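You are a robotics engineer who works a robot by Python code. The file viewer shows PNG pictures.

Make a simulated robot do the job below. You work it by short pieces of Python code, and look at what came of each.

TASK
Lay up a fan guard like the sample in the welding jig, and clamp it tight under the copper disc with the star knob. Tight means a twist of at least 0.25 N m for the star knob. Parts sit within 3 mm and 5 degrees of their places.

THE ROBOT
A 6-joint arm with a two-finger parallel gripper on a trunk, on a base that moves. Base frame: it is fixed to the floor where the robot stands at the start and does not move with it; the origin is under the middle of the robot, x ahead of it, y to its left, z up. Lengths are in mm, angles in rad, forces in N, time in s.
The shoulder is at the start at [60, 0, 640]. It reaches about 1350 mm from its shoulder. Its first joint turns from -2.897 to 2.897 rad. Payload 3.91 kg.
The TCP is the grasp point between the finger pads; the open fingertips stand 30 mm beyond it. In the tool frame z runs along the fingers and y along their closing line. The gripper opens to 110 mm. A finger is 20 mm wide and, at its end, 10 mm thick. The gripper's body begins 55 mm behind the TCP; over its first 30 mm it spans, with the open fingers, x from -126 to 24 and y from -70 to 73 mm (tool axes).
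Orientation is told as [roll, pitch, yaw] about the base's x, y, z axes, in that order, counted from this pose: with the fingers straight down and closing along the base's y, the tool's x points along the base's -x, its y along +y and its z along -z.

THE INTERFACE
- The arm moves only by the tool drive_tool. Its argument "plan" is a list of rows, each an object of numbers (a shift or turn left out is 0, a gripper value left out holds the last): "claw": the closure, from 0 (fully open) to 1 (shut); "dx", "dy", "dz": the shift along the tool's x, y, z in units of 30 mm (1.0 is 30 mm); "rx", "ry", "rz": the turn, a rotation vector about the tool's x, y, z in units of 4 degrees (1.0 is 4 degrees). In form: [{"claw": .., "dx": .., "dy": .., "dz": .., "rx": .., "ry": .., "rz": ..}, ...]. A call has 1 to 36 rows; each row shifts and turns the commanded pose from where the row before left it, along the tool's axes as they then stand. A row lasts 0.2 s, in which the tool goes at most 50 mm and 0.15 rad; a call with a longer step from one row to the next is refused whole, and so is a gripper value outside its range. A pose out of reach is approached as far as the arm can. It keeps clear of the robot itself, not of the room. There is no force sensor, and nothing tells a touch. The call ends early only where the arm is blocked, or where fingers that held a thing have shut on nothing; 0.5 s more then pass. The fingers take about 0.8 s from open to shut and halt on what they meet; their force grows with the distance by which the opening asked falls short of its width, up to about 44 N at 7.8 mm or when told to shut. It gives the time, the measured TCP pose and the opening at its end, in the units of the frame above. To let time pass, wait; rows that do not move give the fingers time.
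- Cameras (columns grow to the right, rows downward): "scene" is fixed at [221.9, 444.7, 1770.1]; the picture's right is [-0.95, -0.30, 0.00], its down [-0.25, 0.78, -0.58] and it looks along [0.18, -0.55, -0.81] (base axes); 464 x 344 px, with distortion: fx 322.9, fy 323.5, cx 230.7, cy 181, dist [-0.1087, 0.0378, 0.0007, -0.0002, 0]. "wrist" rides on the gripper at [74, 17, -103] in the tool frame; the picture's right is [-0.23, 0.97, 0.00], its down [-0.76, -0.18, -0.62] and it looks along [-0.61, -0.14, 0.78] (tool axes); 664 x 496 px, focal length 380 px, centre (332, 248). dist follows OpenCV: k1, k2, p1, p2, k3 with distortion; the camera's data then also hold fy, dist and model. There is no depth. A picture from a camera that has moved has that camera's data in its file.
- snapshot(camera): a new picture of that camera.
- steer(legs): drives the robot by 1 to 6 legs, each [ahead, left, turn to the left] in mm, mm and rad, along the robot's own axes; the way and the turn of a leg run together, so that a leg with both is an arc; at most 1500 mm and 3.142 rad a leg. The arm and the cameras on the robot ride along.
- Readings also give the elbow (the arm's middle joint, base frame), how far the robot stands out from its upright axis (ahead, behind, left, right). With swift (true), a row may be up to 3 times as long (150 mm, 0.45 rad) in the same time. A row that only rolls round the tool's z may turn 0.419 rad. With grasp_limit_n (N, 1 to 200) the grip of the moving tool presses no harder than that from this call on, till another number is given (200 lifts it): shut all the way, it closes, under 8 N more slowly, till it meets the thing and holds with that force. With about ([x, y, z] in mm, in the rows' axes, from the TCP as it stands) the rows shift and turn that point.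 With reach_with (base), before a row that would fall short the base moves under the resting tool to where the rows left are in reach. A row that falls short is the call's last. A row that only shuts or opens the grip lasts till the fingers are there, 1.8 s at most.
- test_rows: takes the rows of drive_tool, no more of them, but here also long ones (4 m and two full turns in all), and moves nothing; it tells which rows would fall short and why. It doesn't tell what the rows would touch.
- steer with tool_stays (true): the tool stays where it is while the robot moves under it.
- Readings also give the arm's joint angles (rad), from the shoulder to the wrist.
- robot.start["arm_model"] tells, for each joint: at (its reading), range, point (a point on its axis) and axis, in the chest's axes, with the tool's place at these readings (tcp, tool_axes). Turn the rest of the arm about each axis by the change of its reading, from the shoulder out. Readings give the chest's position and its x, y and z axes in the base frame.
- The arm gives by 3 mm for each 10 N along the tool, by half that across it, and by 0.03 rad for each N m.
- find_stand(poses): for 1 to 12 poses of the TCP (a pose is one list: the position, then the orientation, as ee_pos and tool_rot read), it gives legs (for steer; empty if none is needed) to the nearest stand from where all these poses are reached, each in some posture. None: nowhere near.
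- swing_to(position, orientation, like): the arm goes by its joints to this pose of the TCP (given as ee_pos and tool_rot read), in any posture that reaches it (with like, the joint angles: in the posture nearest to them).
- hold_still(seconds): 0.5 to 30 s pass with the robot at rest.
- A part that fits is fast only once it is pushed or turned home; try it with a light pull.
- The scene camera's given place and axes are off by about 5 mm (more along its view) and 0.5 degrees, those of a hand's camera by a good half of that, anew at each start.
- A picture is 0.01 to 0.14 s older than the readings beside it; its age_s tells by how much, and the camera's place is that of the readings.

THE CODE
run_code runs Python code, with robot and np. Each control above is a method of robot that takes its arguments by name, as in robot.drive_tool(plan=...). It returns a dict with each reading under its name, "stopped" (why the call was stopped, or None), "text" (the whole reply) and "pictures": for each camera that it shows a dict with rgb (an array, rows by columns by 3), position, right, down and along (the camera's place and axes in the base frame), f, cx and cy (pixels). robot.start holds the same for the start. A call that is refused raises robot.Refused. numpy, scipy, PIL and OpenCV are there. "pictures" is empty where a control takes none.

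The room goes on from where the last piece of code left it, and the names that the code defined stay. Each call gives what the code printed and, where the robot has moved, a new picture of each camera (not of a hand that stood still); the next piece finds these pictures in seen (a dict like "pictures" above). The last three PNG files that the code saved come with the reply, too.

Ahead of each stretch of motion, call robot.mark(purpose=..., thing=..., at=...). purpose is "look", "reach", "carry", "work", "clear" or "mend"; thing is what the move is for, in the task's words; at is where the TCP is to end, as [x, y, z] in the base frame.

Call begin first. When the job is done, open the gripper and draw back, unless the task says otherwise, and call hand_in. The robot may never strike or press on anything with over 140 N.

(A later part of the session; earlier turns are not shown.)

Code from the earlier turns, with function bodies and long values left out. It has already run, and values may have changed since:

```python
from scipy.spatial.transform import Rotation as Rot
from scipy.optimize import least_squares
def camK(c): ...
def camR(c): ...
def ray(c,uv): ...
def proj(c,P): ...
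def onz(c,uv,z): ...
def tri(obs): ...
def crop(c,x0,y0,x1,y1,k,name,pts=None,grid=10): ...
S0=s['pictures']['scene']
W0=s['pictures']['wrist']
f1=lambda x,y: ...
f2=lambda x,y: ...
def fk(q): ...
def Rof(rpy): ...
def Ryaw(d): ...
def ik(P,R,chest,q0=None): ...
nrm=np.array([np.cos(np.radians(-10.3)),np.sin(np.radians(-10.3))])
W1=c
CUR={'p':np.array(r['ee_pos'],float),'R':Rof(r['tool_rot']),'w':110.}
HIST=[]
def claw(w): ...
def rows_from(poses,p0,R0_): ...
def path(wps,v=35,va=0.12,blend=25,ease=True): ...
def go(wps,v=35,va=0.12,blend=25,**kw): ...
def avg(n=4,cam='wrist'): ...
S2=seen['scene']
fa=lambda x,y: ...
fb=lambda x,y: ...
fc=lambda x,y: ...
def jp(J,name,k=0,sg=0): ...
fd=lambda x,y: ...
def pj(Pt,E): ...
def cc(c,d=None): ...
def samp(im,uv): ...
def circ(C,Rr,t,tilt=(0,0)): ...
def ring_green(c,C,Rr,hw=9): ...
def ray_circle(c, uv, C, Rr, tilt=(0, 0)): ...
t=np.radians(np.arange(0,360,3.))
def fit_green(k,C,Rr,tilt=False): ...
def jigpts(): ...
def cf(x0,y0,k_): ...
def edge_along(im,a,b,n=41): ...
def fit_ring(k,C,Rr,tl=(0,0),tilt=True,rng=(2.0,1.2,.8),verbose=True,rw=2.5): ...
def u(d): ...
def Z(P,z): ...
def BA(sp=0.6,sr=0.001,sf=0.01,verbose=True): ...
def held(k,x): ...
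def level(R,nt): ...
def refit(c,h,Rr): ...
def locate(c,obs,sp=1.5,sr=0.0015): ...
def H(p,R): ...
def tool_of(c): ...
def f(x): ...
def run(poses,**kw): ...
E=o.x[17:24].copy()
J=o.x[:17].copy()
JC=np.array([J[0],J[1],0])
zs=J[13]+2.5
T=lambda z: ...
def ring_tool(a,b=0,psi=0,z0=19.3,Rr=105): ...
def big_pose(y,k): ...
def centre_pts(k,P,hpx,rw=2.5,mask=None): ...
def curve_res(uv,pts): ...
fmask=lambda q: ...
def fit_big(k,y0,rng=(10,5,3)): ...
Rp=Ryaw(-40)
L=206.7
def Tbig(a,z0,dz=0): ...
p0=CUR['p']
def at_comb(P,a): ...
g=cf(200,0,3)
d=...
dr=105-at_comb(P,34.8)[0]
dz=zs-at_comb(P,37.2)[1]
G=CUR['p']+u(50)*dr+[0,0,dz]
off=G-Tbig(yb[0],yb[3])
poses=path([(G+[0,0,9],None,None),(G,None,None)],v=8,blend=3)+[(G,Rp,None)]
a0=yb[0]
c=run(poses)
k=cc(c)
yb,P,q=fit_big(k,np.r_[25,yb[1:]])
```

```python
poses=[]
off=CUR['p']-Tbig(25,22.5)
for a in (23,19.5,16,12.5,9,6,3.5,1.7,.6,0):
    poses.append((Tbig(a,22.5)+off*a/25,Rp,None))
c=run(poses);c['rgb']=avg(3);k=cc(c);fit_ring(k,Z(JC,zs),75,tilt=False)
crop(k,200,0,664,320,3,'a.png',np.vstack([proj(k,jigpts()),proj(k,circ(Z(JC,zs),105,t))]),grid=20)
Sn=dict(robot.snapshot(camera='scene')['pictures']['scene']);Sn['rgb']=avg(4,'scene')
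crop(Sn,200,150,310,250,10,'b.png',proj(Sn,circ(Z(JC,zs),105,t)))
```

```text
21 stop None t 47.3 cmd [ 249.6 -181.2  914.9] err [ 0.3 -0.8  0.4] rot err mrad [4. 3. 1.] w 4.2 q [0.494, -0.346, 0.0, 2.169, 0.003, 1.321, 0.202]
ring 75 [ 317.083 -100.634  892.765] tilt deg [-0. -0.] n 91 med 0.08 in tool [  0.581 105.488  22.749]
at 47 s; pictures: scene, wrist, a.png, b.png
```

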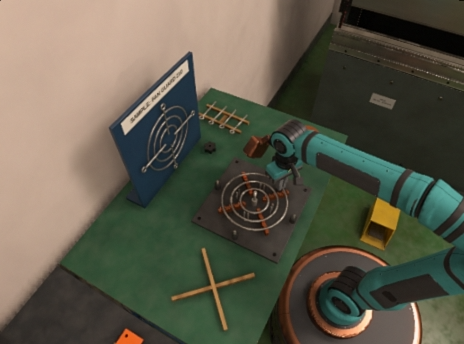

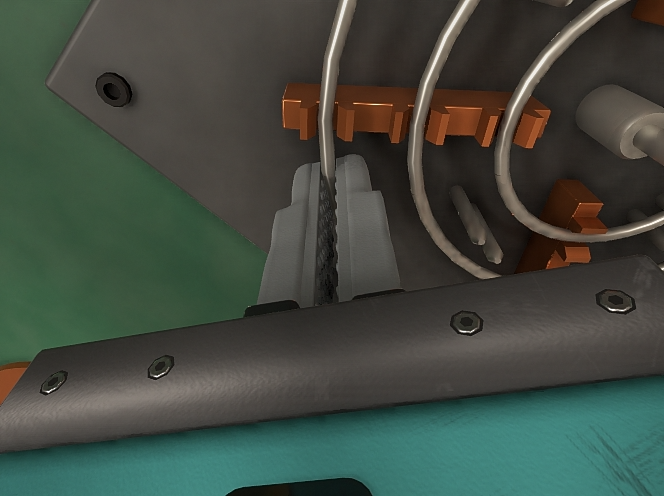

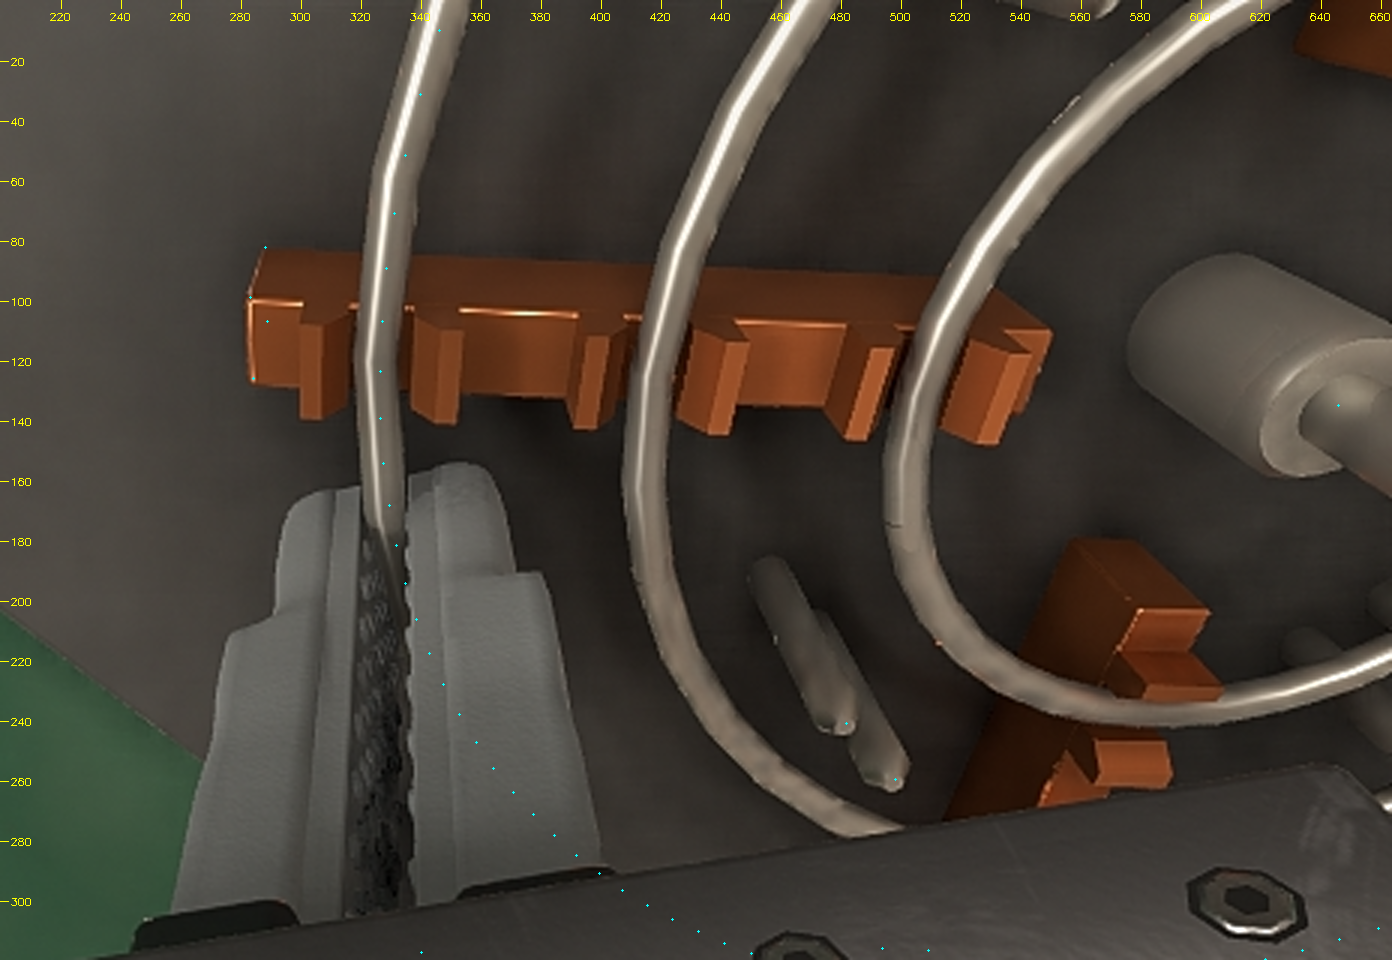

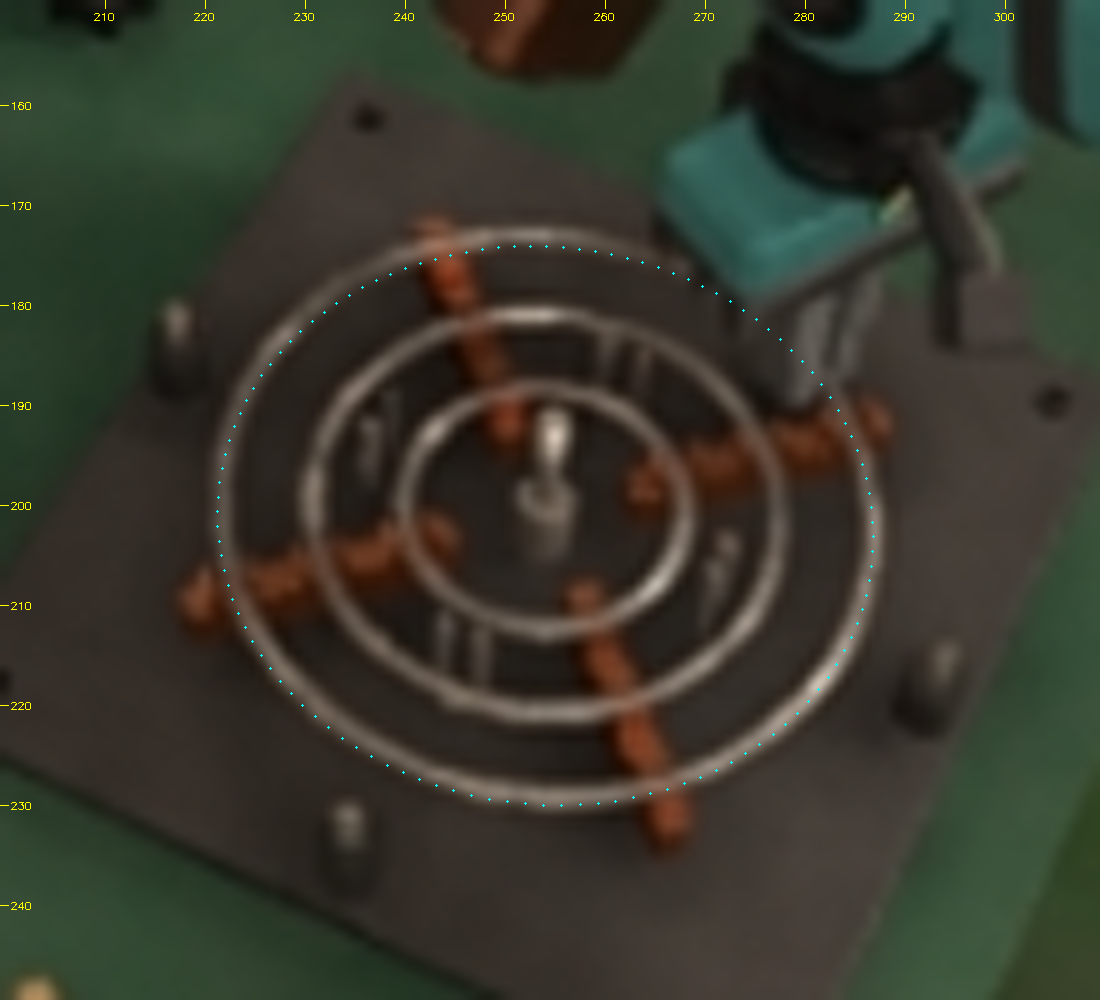

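```python
robot.mark(purpose='clear',thing='big ring',at=Z(CUR['p'],1000).tolist())
p0=CUR['p'].copy();CUR['w']=17
c=run([(p0,CUR['R'],17)]+path([(Z(p0,955),None,17),(Z(p0+[15,-15,0],1005),Ryaw(-43),45)],v=30,blend=15))
c['rgb']=avg(3);k=cc(c)
def fit_flat(k,C,Rr,mask=None,tilt=True):
    x=np.r_[C,0,0];t=np.radians(np.arange(0,360,1.))
    for h_ in (5,2.5):
        q=centre_pts(k,circ(x[:3],Rr*.997,t,x[3:]),h_,mask=mask)
        o_=least_squares(lambda x:np.r_[curve_res(proj(k,circ(x[:3],Rr*.997,t,x[3:])),q),x[3:]*(30 if tilt else 1e4)],x,loss='cauchy' if tilt else 'soft_l1',f_scale=.4,x_scale=[1,1,1,.01,.01]);x=o_.x
    print('ring',Rr,x[:3].round(1),'tilt',np.degrees(x[3:]).round(2),len(q),np.median(abs(o_.fun)).round(2));return x
for Rr in (45,75,105): fit_flat(k,Z(JC,zs),Rr,mask=lambda q:(q[:,0]>215)&(q[:,0]<490)&(q[:,1]>140))
for W,pp in ((W0,[(10,160),(340,141)]),(W1,[(10,198),(355,180)])):
    for p in pp: P=onz(W,p,100);print(P,P[:2]@nrm)
print(np.array([654,-631])@nrm,np.array([608,-475])@nrm,np.array([592,-337])@nrm)
```

```text
22 stop None t 49.2 cmd [ 264.6 -196.2 1005. ] err [ 0.7 -0.6 -0.6] rot err mrad [ 1. -0.  2.] w 44.5 q [0.51, -0.323, 0.0, 1.99, 0.003, 1.475, 0.237]
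ring 45 [ 317.  -100.2  892.1] tilt [0.44 0.08] 179 0.11
ring 75 [ 316.9 -100.6  891.9] tilt [ 0.17 -0.17] 138 0.13
ring 105 [ 316.4 -101.2  892.2] tilt [ 0.09 -0.14] 94 0.11
[  495.12 -1736.37   100.  ] 797.608204090441
[ 682.397 -641.661  100.   ] 786.1311261551859
[  469.911 -1845.388   100.   ] 792.2974924557939
[ 680.988 -620.899  100.   ] 781.0321086971563
756.2850125469529 683.1331552438594 642.7162889508664
at 49 s; pictures: scene, wrist
```

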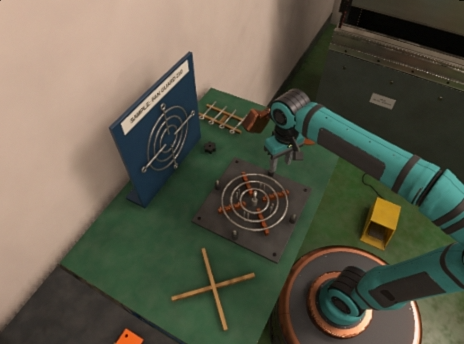

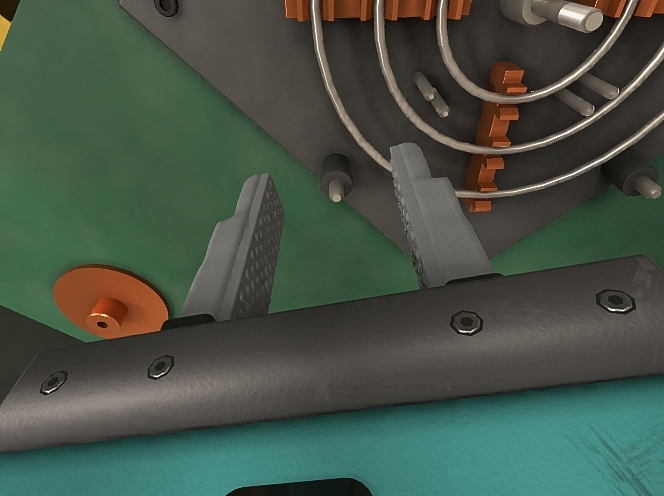

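```python
robot.mark(purpose='reach',thing='first spoke',at=[515,-443,902])
c=go([((503,-412,972),Ryaw(-103),45)],v=38,va=.135)
c['rgb']=avg(3);k=cc(c)
crop(k,150,0,664,300,2,'a.png',grid=20)
```

```text
23 stop None t 52.3 cmd [ 503. -412.  972.] err [ 0.5  1.  -2.1] rot err mrad [-2.  4.  2.] w 44.5 q [0.607, 0.211, 0.0, 1.501, -0.002, 1.428, 1.189]
at 52 s; pictures: scene, wrist, a.png
```

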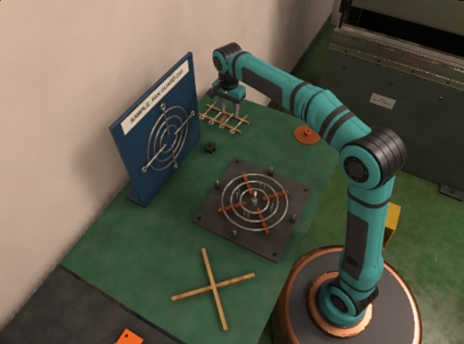

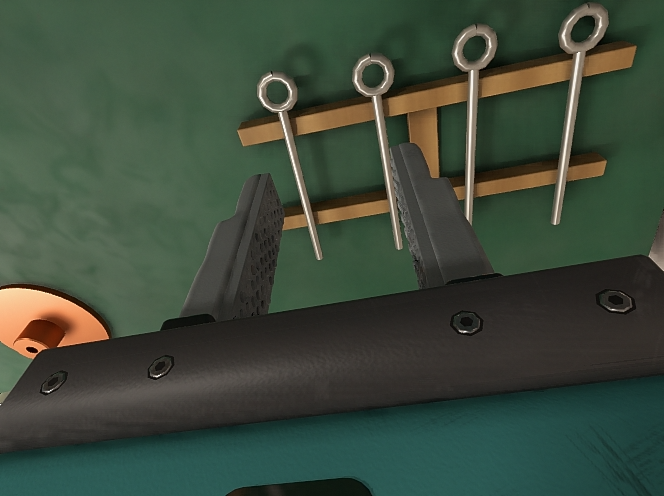

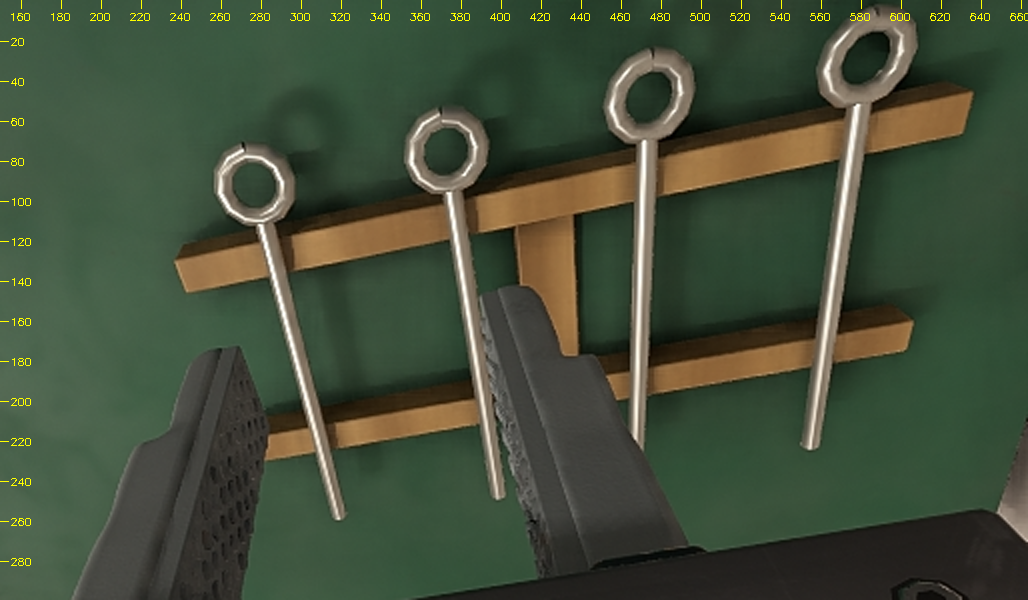

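```python
g=cf(150,0,2)
eyes=[g(255,185),g(446,150),g(649,95),g(868,58)];tips=[g(339,518),g(498,497),g(638,440),g(810,447)]
k0=cc(W0)
print(tri([(k,eyes[1]),(k0,(505,227.2))]),tri([(k,eyes[2]),(k0,(496.7,254.8))]),tri([(k,tips[0]),(k0,(431.3,192))]),tri([(k,tips[1]),(k0,(422.6,227.3))]),tri([(k,tips[3]),(k0,(411.6,280.5))]),sep='\n')
def spoke_pts(x,Re=8.5,s0=14,s1=100):
    # x: eye xyz, direction eye->tip (deg), pitch (deg), roll (deg)
    R=Rot.from_euler('ZYX',x[3:6],degrees=True).as_matrix();t=np.radians(np.arange(30,331,4.))
    return x[:3]+np.c_[Re*np.cos(t),Re*np.sin(t),0*t]@R.T,x[:3]+np.outer(np.arange(s0,s1,1.),R[:,0])
def fit_spoke(k,x0,mask=None,wz=10.,Re=None,rng=(4,2),wp=5,wr=.3):
    x0=np.array(x0,float);x=np.r_[x0,Re or 8.5]
    for h_ in rng:
        a,b=spoke_pts(x[:6],x[6]);qa=centre_pts(k,a,h_,mask=mask);qb=centre_pts(k,b,h_,mask=mask)
        def f(x):
            a,b=spoke_pts(x[:6],x[6])
            return np.r_[curve_res(proj(k,a),qa) if len(qa) else [],curve_res(proj(k,b),qb) if len(qb) else [],(x[2]-x0[2])*wz,(x[4]-x0[4])*wp,(x[5]-x0[5])*wr,(x[6]-(Re or 8.5))*(100 if Re else .1),(x[:2]-x0[:2])*.01]
        o_=least_squares(f,x,loss='soft_l1',f_scale=.5);x=o_.x
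    print('spoke',x.round(2),len(qa),len(qb),np.median(abs(o_.fun)).round(2),'eye in tool',(k['tR'].T@(x[:3]-k['tp'])).round(2));return x[:6]
SP=[]
for e,tp_ in zip(eyes,tips):
    a=onz(k,e,876);b=onz(k,tp_,876);d_=b-a;print(a,b,np.linalg.norm(d_))
    SP.append(fit_spoke(k,np.r_[a,np.degrees(np.arctan2(d_[1],d_[0])),0,0]))
rails=[onz(k,[g(187,293),g(963,132)],873.5),onz(k,[g(268,433),g(913,322)],873.5)]
for x in SP:
    o=[]
    for a,b in rails:
        sol=np.linalg.solve(np.c_[u(x[3])[:2],(a-b)[:2]],(a-x[:3])[:2]);o.append(sol[0].round(1))
    print('gap',o)
print(onz(k,g(515,228),868),onz(k,g(574,216),868))
crop(k,240,0,640,280,3,'a.png',np.vstack([proj(k,np.vstack(spoke_pts(x))[::2]) for x in SP]),grid=20)
```

```text
(array([ 530.263, -398.541,  875.964]), [array([-0.6, -0.3]), array([-0.2,  0.2])])
(array([ 576.877, -407.539,  876.667]), [array([-0.8, -0.4]), array([-0.2,  0.3])])
(array([ 453.737, -490.95 ,  876.755]), [array([-1.1, -0.6]), array([-0.4,  0.5])])
(array([ 505.272, -505.449,  877.075]), [array([-0.9, -0.5]), array([-0.3,  0.4])])
(array([ 599.818, -528.722,  877.111]), [array([-1. , -0.4]), array([-0.1,  0.4])])
[ 484.595 -385.74   876.   ] [ 453.841 -492.293  876.   ] 110.901576203166
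spoke [ 484.51 -385.56  876.   -105.99    0.      0.12    7.78] 76 86 0.03 eye in tool [ 20.9  -23.9   93.96]
[ 530.448 -398.788  876.   ] [ 505.507 -507.006  876.   ] 111.05500396247213
spoke [ 530.27 -399.04  876.   -102.88   -0.     -0.66    7.8 ] 76 86 0.18 eye in tool [17.98 23.71 93.81]
[ 577.334 -408.101  876.   ] [ 552.603 -504.209  876.   ] 99.23842257154975
spoke [ 577.12 -408.47  876.   -104.75   -0.     -0.2     7.77] 76 86 0.11 eye in tool [19.25 71.48 93.66]
[ 623.495 -422.035  876.   ] [ 600.707 -530.391  876.   ] 110.72606312181932
spoke [ 623.   -421.83  876.   -101.7     0.01   -0.51    7.78] 76 86 0.05 eye in tool [ 16.46 119.19  93.52]
gap [np.float64(24.6), np.float64(74.2)]
gap [np.float64(22.4), np.float64(72.4)]
gap [np.float64(24.3), np.float64(74.7)]
gap [np.float64(22.3), np.float64(73.1)]
[ 539.57  -427.372  868.   ] [ 554.701 -431.134  868.   ]
at 52 s; pictures: a.png
```

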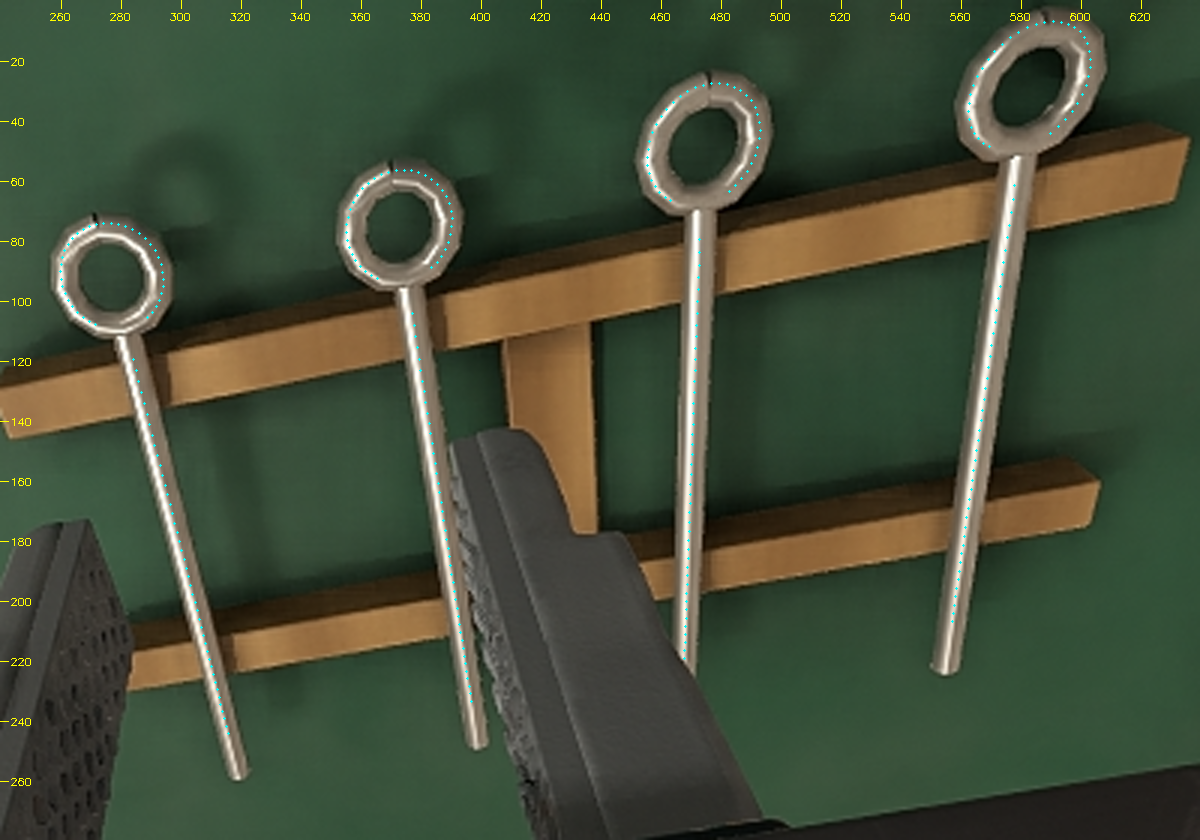

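```python
x=SP[1];G=Z(x[:3]+44.8*u(x[3]),902.5)
c=go([(Z(G,925),Ryaw(x[3]),17),(G,None,None)],v=18,blend=8)
c['rgb']=avg(3);k=cc(c)
fm=lambda q:(q[:,1]>215)
xs=fit_spoke(k,x,mask=fm,wz=.1,Re=7.78,rng=(6,3,2))
g=None
crop(k,250,20,420,320,4,'a.png',proj(k,np.vstack(spoke_pts(xs,7.78))[::2]),grid=20)
```

```text
24 stop None t 53.9 cmd [ 520.3 -442.7  902.5] err [-0.7 -0.4 -1.8] rot err mrad [5. 1. 1.] w 17.7 q [0.63, 0.278, 0.0, 1.538, 0.005, 1.325, 1.162]
spoke [ 530.22 -399.62  874.28 -102.82    0.     -0.67    7.78] 76 45 0.18 eye in tool [44.63  0.79 26.6 ]
at 54 s; pictures: scene, wrist, a.png
```

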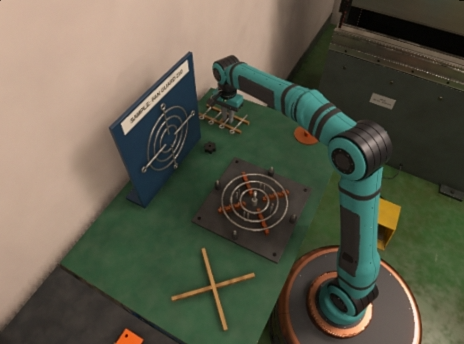

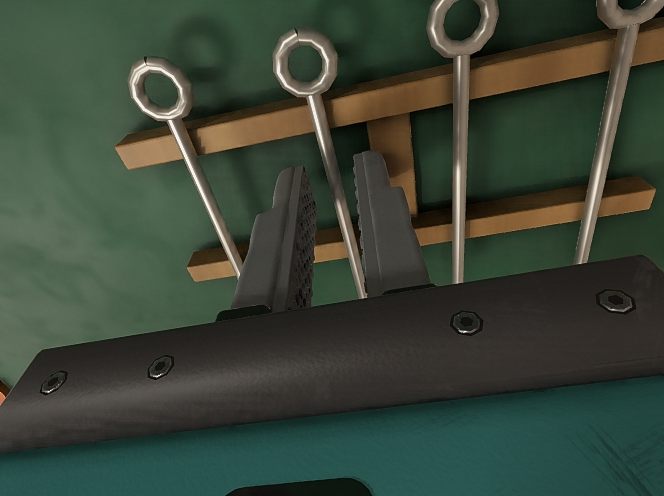

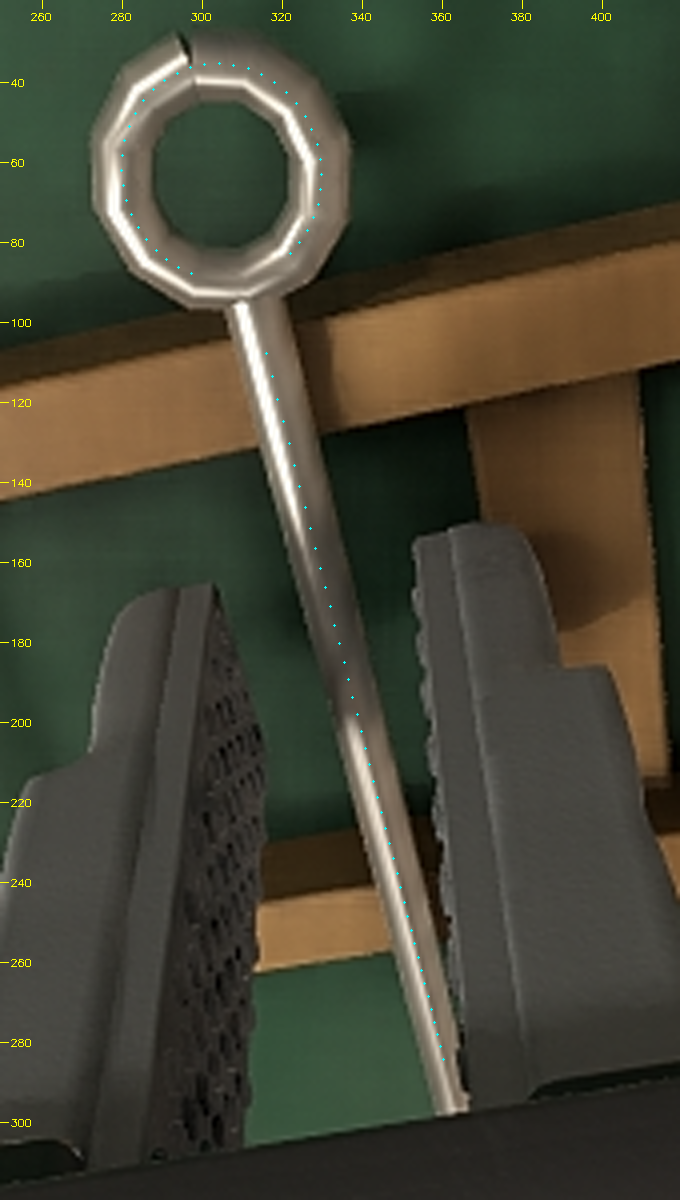

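```python
xa=fit_spoke(k,SP[0],mask=lambda q:q[:,1]>250,Re=7.78,rng=(6,3,2));xb=fit_spoke(k,SP[1],mask=fm,Re=7.78,rng=(6,3,2))
sc=np.linalg.norm(SP[1][:2]-SP[0][:2])/np.linalg.norm(xa[:2]-xb[:2]);print('scale',sc,'z',k['position'][2]-(k['position'][2]-876)*sc)
P=CUR['p']+CUR['R']@[-.3,.7,.5]
c=run([(P,CUR['R'],None),(P,CUR['R'],0)])
assert 3<c['w']<6
th=J[2]+90;Rp=Ryaw(th-180);G=Z(JC+90*u(th),944)
robot.mark(purpose='carry',thing='first spoke',at=Z(G,922).tolist())
p0=CUR['p']
c=go([(Z(p0,945),None,None),(Z(p0+(G-p0)*.2,995),None,None),(Z(p0+(G-p0)*.93,998),Rp,None),(G,None,None)],v=36,blend=18)
c['rgb']=avg(3);k=cc(c)
def held_spoke(k,e=(44.8,0,25.5),**kw):
    d_=-k['tR'][:,0];return fit_spoke(k,np.r_[k['tp']+k['tR']@e,np.degrees(np.arctan2(d_[1],d_[0])),0,0],mask=lambda q:q[:,1]>155,Re=7.78,rng=(6,3,2),**kw)
xs=held_spoke(k,wz=.1)
crop(k,200,0,480,320,4,'a.png',np.vstack([proj(k,np.vstack(spoke_pts(xs,7.78))[::2]),proj(k,jigpts())]),grid=20)
```

```text
spoke [ 485.06 -386.25  875.99 -105.9    -0.02    1.31    7.78] 76 53 0.19 eye in tool [ 47.66 -46.22  24.98]
spoke [ 530.47 -399.37  875.98 -102.8     0.01    2.86    7.78] 76 44 0.2 eye in tool [44.95  0.97 24.9 ]
scale 1.0092600968392704 z 874.8242976522417
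25 stop None t 54.5 cmd [ 520.9 -443.2  902. ] err [-0.7 -0.5 -1.6] rot err mrad [5. 0. 1.] w 3.6 q [0.63, 0.279, 0.0, 1.536, 0.005, 1.325, 1.162]
26 stop None t 58.9 cmd [332.8 -12.4 944. ] err [-0.8  2.2 -0.8] rot err mrad [ 3.  5. -2.] w 3.6 q [0.026, -0.286, 0.0, 2.073, 0.003, 1.358, 1.723]
spoke [ 339.74   33.96  916.79 -100.13   -0.01    0.74    7.78] 70 18 0.2 eye in tool [44.81 -0.12 26.46]
at 59 s; pictures: scene, wrist, a.png
```

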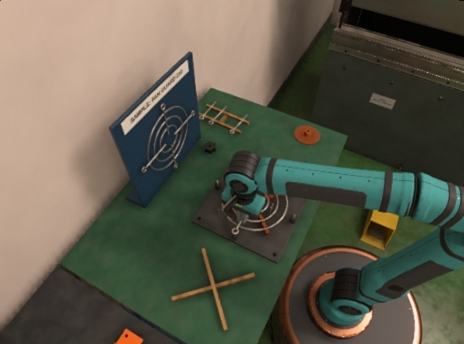

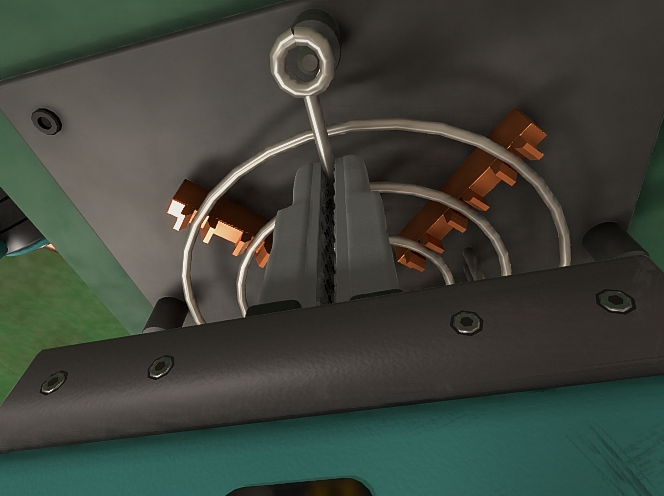

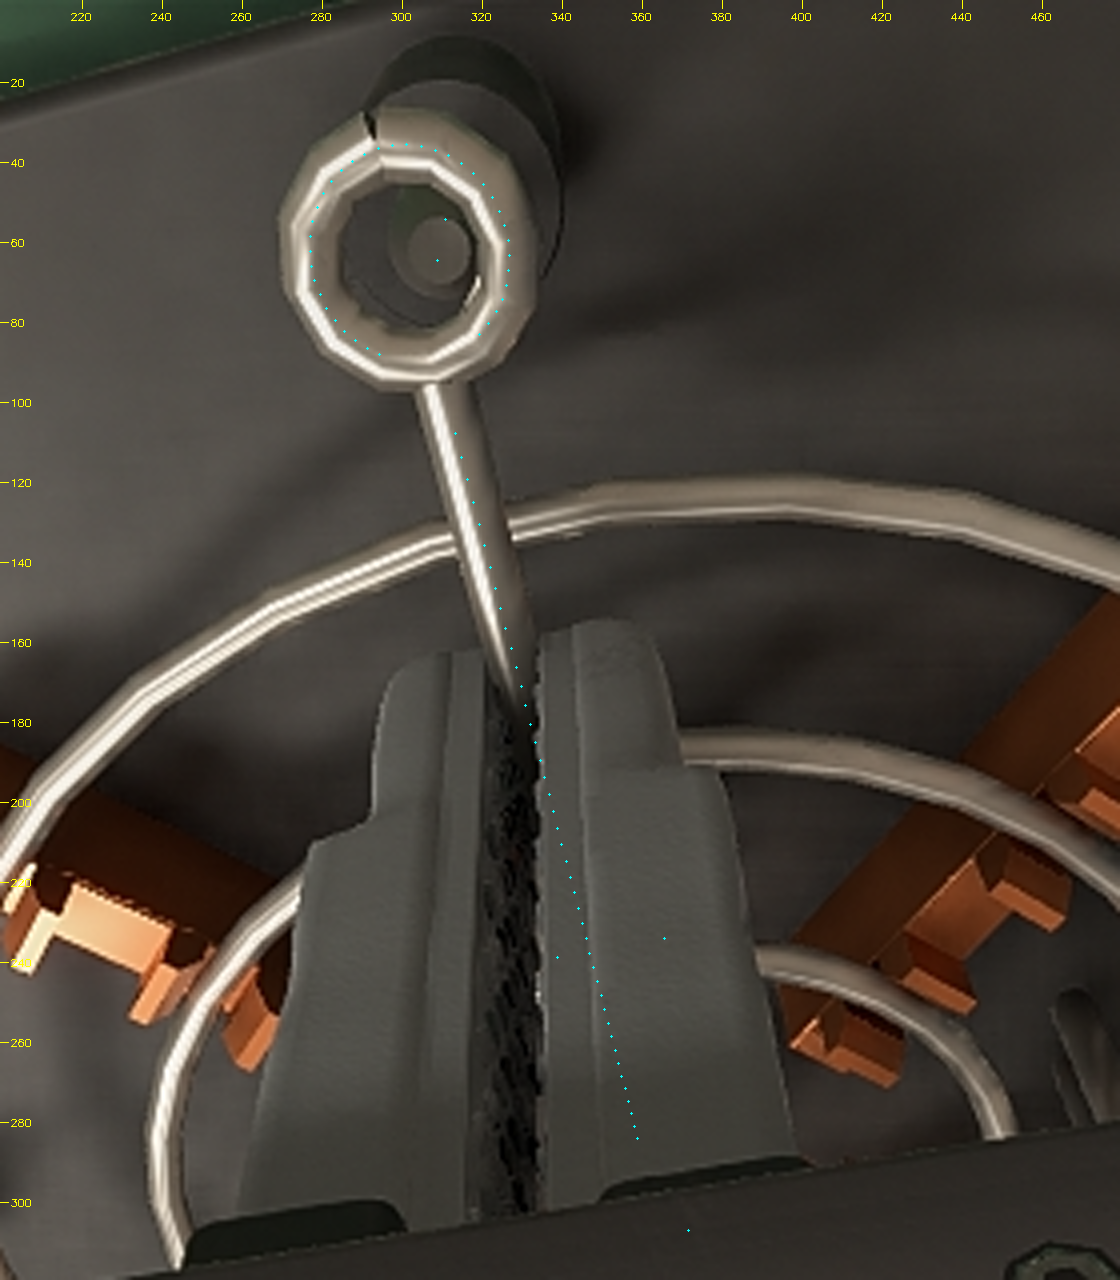

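```python
g=cf(200,0,4)
pin=onz(k,g(440,250),J[6]);dl=Z(pin-xs[:3],0);print(pin,dl)
fit_flat(k,Z(JC,zs),105,mask=fmask)
zsp=zs+5
P=CUR['p']+dl;dz=zsp+.3-xs[2]
c=go([(P+[0,0,-4],None,None),(P+[0,0,dz],None,None)],v=7,blend=2)
c['rgb']=avg(3);k=cc(c);xs=held_spoke(k,wz=.1);fit_flat(k,Z(JC,zs),105,mask=fmask)
crop(k,200,0,480,320,4,'a.png',proj(k,jigpts()),grid=20)
```

```text
[341.181  32.203 910.027] [ 1.443 -1.76   0.   ]
ring 105 [ 316.9 -100.7  893.3] tilt [-0.48  0.15] 157 0.29
27 stop None t 60.2 cmd [334.2 -14.2 925. ] err [-0.3  1.9  0.8] rot err mrad [ 9.  6. -1.] w 3.6 q [0.037, -0.279, 0.0, 2.1, 0.009, 1.323, 1.709]
spoke [ 341.53   31.99  899.24 -100.05    0.      0.24    7.78] 74 16 0.26 eye in tool [44.74 -0.18 26.81]
ring 105 [ 317.2 -100.   893.7] tilt [-0.39  0.13] 136 0.28
at 60 s; pictures: scene, wrist, a.png
```

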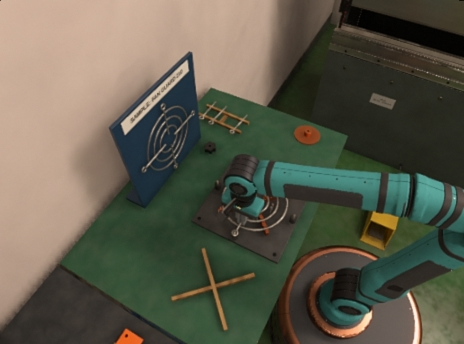

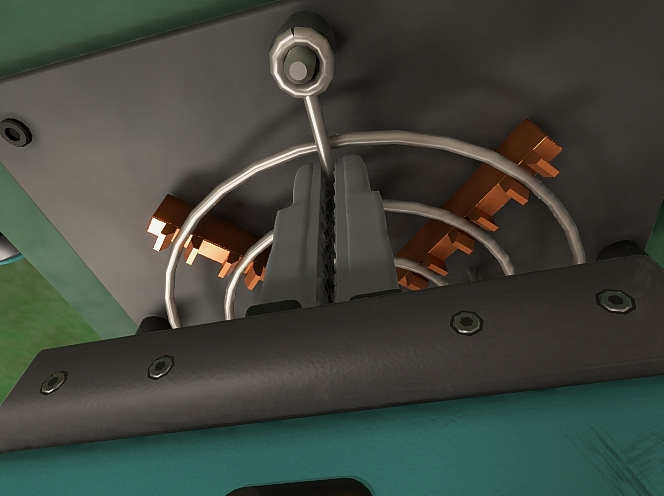

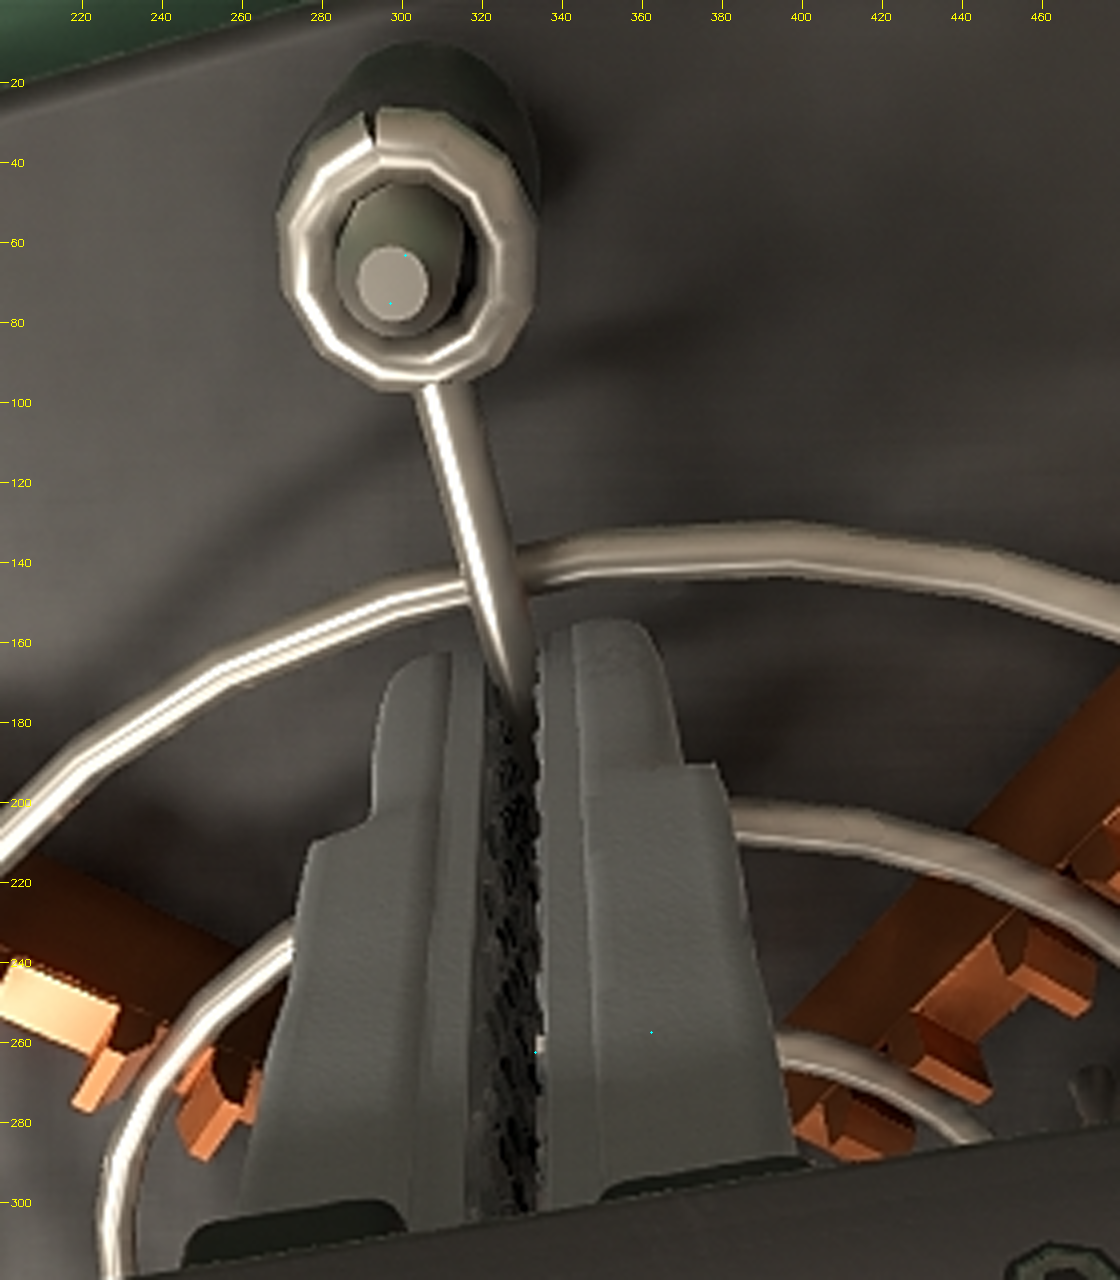

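```python
robot.mark(purpose='clear',thing='first spoke',at=Z(CUR['p'],995).tolist())
p0=CUR['p']-[0,0,.6];Rr_=CUR['R'];CUR['w']=14
c=run([(p0,Rr_,None),(p0,Rr_,14)]+path([(Z(p0,945),None,14),(Z(p0,995),None,45)],v=28,blend=5))
c['rgb']=avg(3);k=cc(c)
def check_spoke(k,q,mask=None):
    x=fit_spoke(k,np.r_[Z(JC+135*u(J[2]+90*q),zsp),J[2]+90*q-180,0,0],Re=7.78,wz=1,mask=mask);return x
check_spoke(k,1)
Sn=dict(robot.snapshot(camera='scene')['pictures']['scene']);Sn['rgb']=avg(6,'scene')
print(onz(S0,f1(853,602),876),onz(S0,f1(778,575),876),onz(S0,f1(712,541),876),[x[:2] for x in SP[1:]])
crop(Sn,170,40,240,160,9,'a.png')
box=np.array([[74,17,-103]]+[[x_,y_,-115] for x_ in (74,94,114) for y_ in (0,20,40)],float)
crop(Sn,200,140,290,240,10,'b.png',proj(Sn,box@k['tR'].T+k['tp']))
k2=cc(HIST[0]);crop(S2,280,110,360,200,10,'c.png',proj(S2,box@k2['tR'].T+k2['tp']))
```

```text
28 stop None t 62.0 cmd [334.2 -14.2 995. ] err [ 0.1  0.3 -0. ] rot err mrad [ 0.  4. -2.] w 45.4 q [0.033, -0.29, 0.0, 1.983, 0.0, 1.454, 1.716]
spoke [ 341.83   31.04  897.39 -100.13    0.     -0.26    7.78] 65 79 0.25 eye in tool [45.52 -0.23 97.59]
[ 529.645 -403.549  876.   ] [ 576.643 -411.097  876.   ] [ 621.879 -425.779  876.   ] [array([ 530.274, -399.037]), array([ 577.122, -408.465]), array([ 623.004, -421.831])]
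at 62 s; pictures: scene, wrist, a.png, b.png, c.png
```

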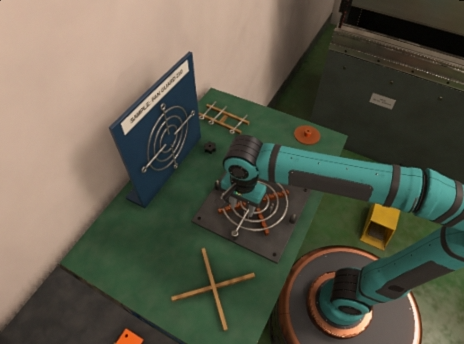

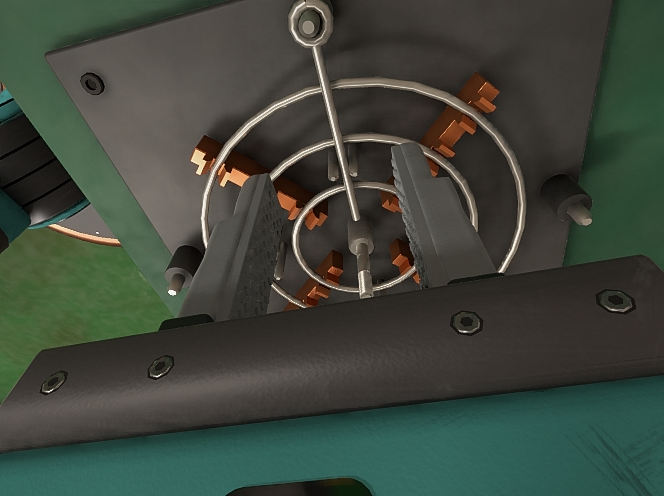

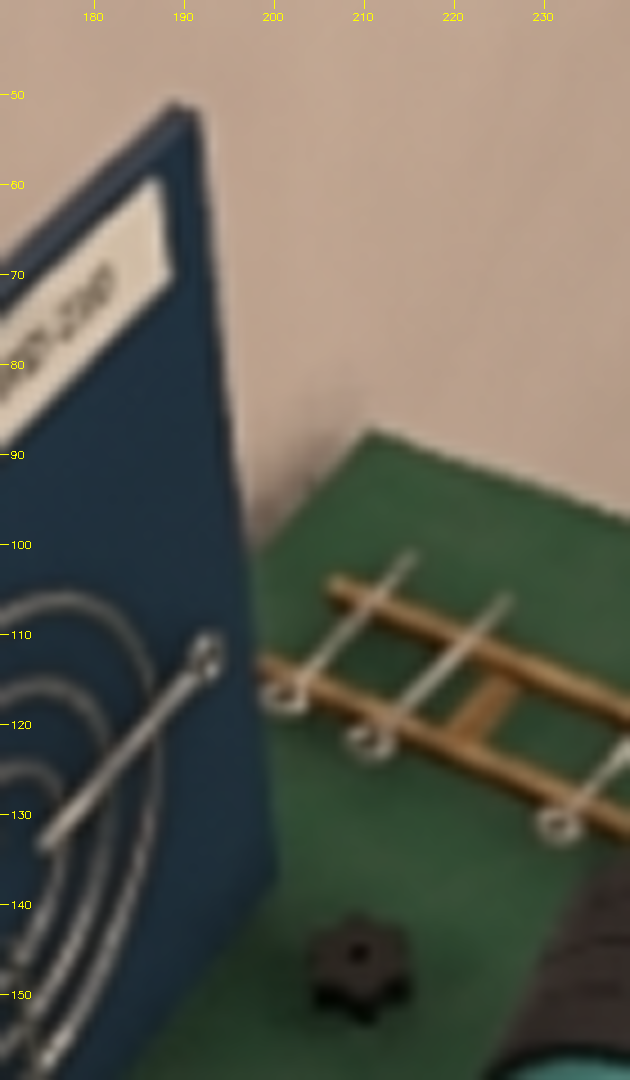

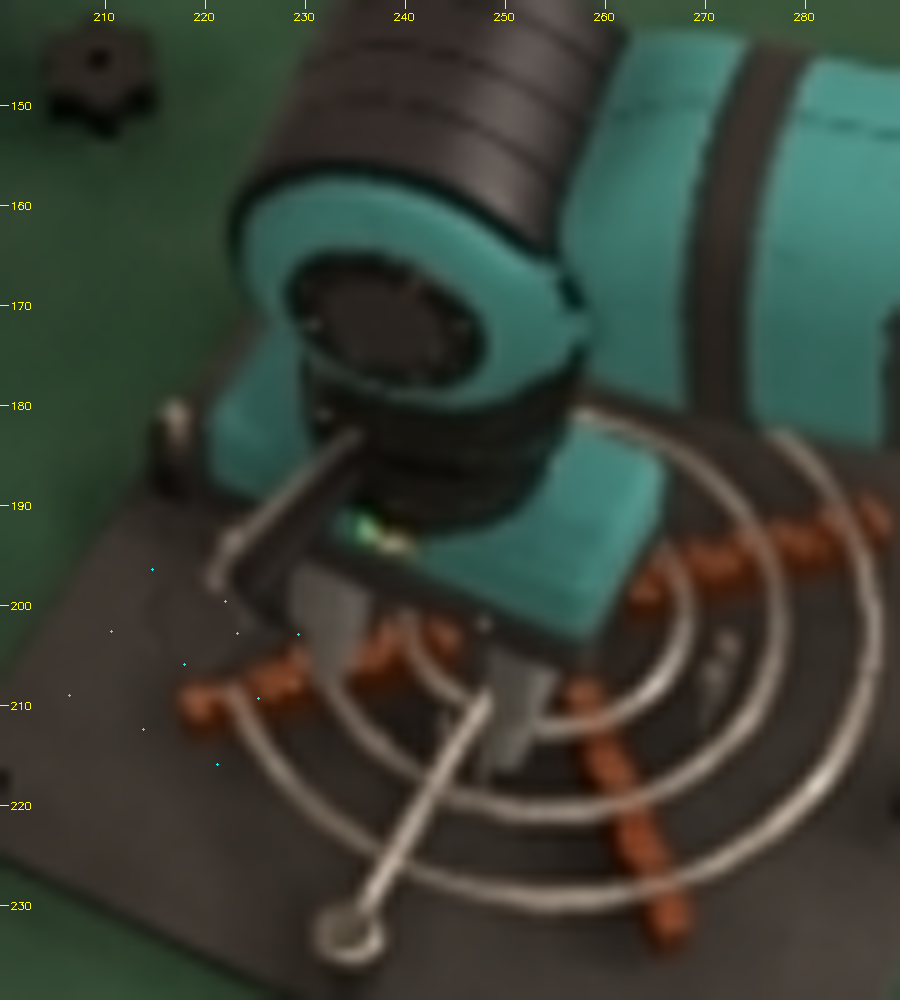

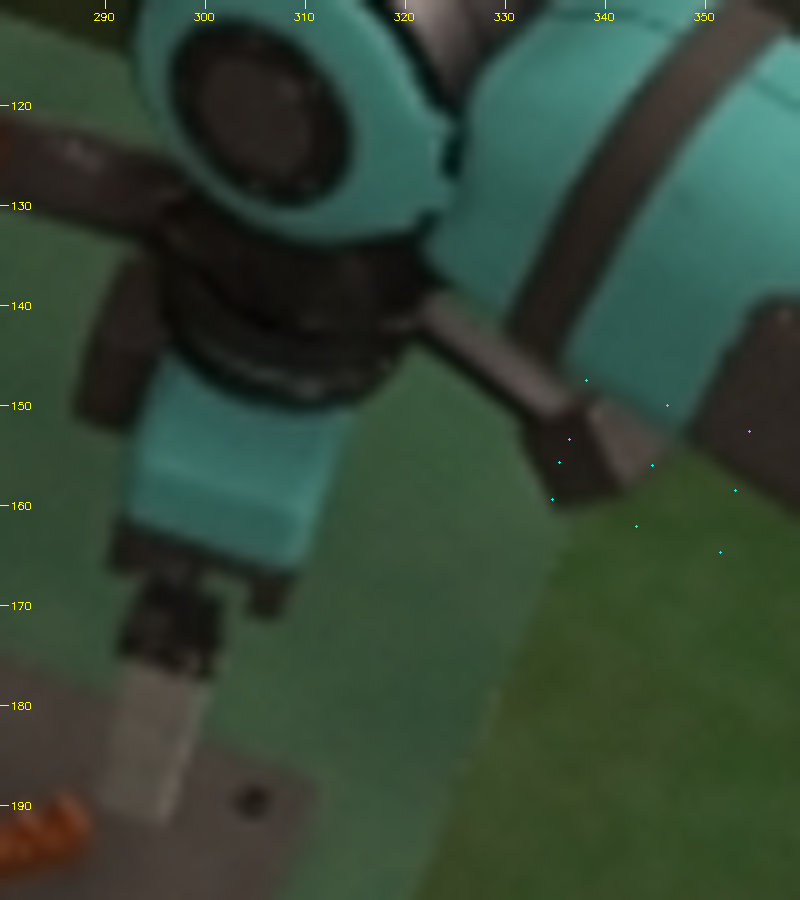

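```python
B2=onz(S0,(200.6,137.3),860)+[.7,3.7,0];B1=onz(S0,(144.7,207),860)+[.7,2,0];print(B1,B2)
def grid3(a,b,n=5): return np.array(np.meshgrid(*[np.linspace(a[i],b[i],n) for i in range(3)])).reshape(3,-1).T
HAND=np.vstack([grid3((-35,-73,-110),(26,73,-55),7),grid3((60,0,-130),(98,37,-92)),grid3((-140,-30,-170),(-60,30,-65)),grid3((-55,-60,-260),(55,60,-130))])
def board_dist(P):
    e=(B1-B2)[:2];Lb=np.linalg.norm(e);e/=Lb;n=np.array([e[1],-e[0]])
    a=(P[:,:2]-B2[:2])@e;b=(P[:,:2]-B2[:2])@n
    d1=np.hypot(np.maximum(0,np.maximum(-a,a-Lb)),np.maximum(0,np.maximum(-b,b-12)))
    d2=np.hypot(np.maximum(0,np.maximum(30-a,a-Lb+30)),np.maximum(0,np.maximum(-20-b,b)))
    return np.minimum(d1,d2).min()
CH=np.array([-87,-1.4,637.])
def clear(poses):
    out=[];q=None
    for P,R,w in poses:
        q=ik(P,R,CH,q);pts=fk(q)[2]+CH;arm=np.linspace(pts[3],pts[5],20)
        out.append((board_dist(HAND@R.T+P),board_dist(arm)-55,q[6]))
    out=np.array(out);print(len(poses),'rows; hand',out[:,0].min().round(),'arm',out[:,1].min().round(),'q7',out[:,2].min().round(2),out[:,2].max().round(2));return out[:,:2].min()
x=SP[2];G=Z(x[:3]+45*u(x[3]),902)+[1,0,0]
ps=path([((470,-440,975),Ryaw(-104),30),(Z(G+[-12,-6,0],950),Ryaw(x[3]),17),(Z(G,925),None,None),(Z(G,914),None,None)],v=36,blend=15)
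assert clear(ps)>20
robot.mark(purpose='reach',thing='second spoke',at=G.tolist())
c=run(ps);c['rgb']=avg(3);k=cc(c)
xs=fit_spoke(k,x,mask=fm,wz=.1,Re=7.78,rng=(8,4,2))
```

```text
[657.565  14.753 860.   ] [ 591.603 -330.705  860.   ]
18 rows; hand 26.0 arm 59.0 q7 1.16 1.67
29 stop None t 66.9 cmd [ 566.7 -452.   914. ] err [ 0.4  1.5 -1.9] rot err mrad [ 4.  4. -0.] w 17.9 q [0.604, 0.349, 0.0, 1.412, 0.003, 1.379, 1.223]
spoke [ 577.13 -408.25  874.18 -105.03   -0.      0.13    7.78] 76 51 0.18 eye in tool [43.28 -0.82 38.03]
at 67 s; pictures: scene, wrist
```

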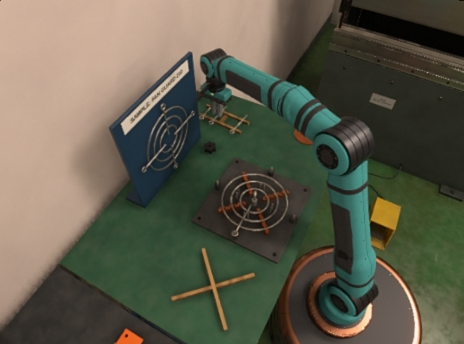

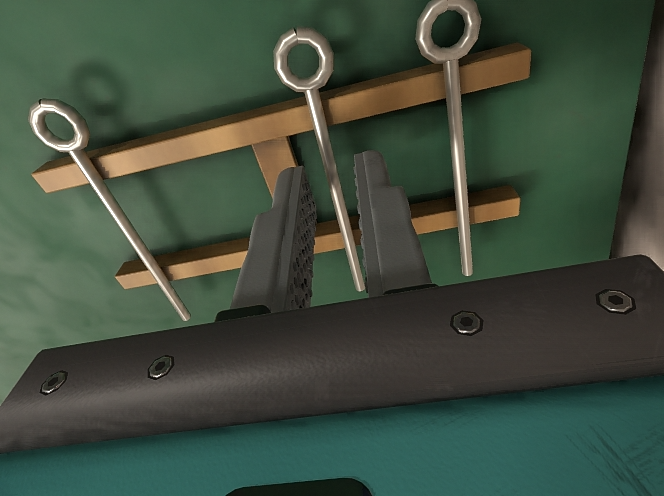

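```python
def pick_spoke(k,xs,e=(44.8,0,26.)):
    P=CUR['p']+CUR['R']@(k['tR'].T@(xs[:3]-k['tp'])-e);R_=CUR['R']
    c=run(path([(P,R_,None)],v=9)+[(P,R_,None),(P,R_,0)]);assert 3<c['w']<6;return c
c=pick_spoke(k,xs)
th=J[2]+180;Rp=Ryaw(th-180);G=Z(JC+90*u(th),944)
robot.mark(purpose='carry',thing='second spoke',at=Z(G,924).tolist())
p0=CUR['p']
ps=path([(Z(p0,940),None,None),((475,-435,980),Ryaw(-90),None),(Z(G+[10,-20,0],996),Ryaw(th-180-3),None),(G,Rp,None)],v=36,blend=18,va=.125)
assert clear(ps)>20
c=run(ps);c['rgb']=avg(3);k=cc(c);xs=held_spoke(k,wz=.1)
crop(k,200,0,480,320,4,'a.png',np.vstack([proj(k,np.vstack(spoke_pts(xs,7.78))[::2]),proj(k,jigpts())]),grid=20)
```

```text
30 stop None t 68.3 cmd [ 565.5 -453.2  902. ] err [ 0.2  1.5 -1.2] rot err mrad [-1.  1.  2.] w 3.6 q [0.604, 0.351, 0.0, 1.433, -0.002, 1.354, 1.223]
18 rows; hand 27.0 arm 61.0 q7 -0.09 1.22
31 stop None t 73.1 cmd [228.3 -85.1 944. ] err [1.5 0.7 0.2] rot err mrad [ 2.  3. -0.] w 3.6 q [0.262, -0.45, 0.0, 2.185, 0.002, 1.41, -0.086]
spoke [184.95 -76.38 918.11 -10.16   0.     1.3    7.78] 74 18 0.19 eye in tool [45.5  -0.01 26.29]
at 73 s; pictures: scene, wrist, a.png
```

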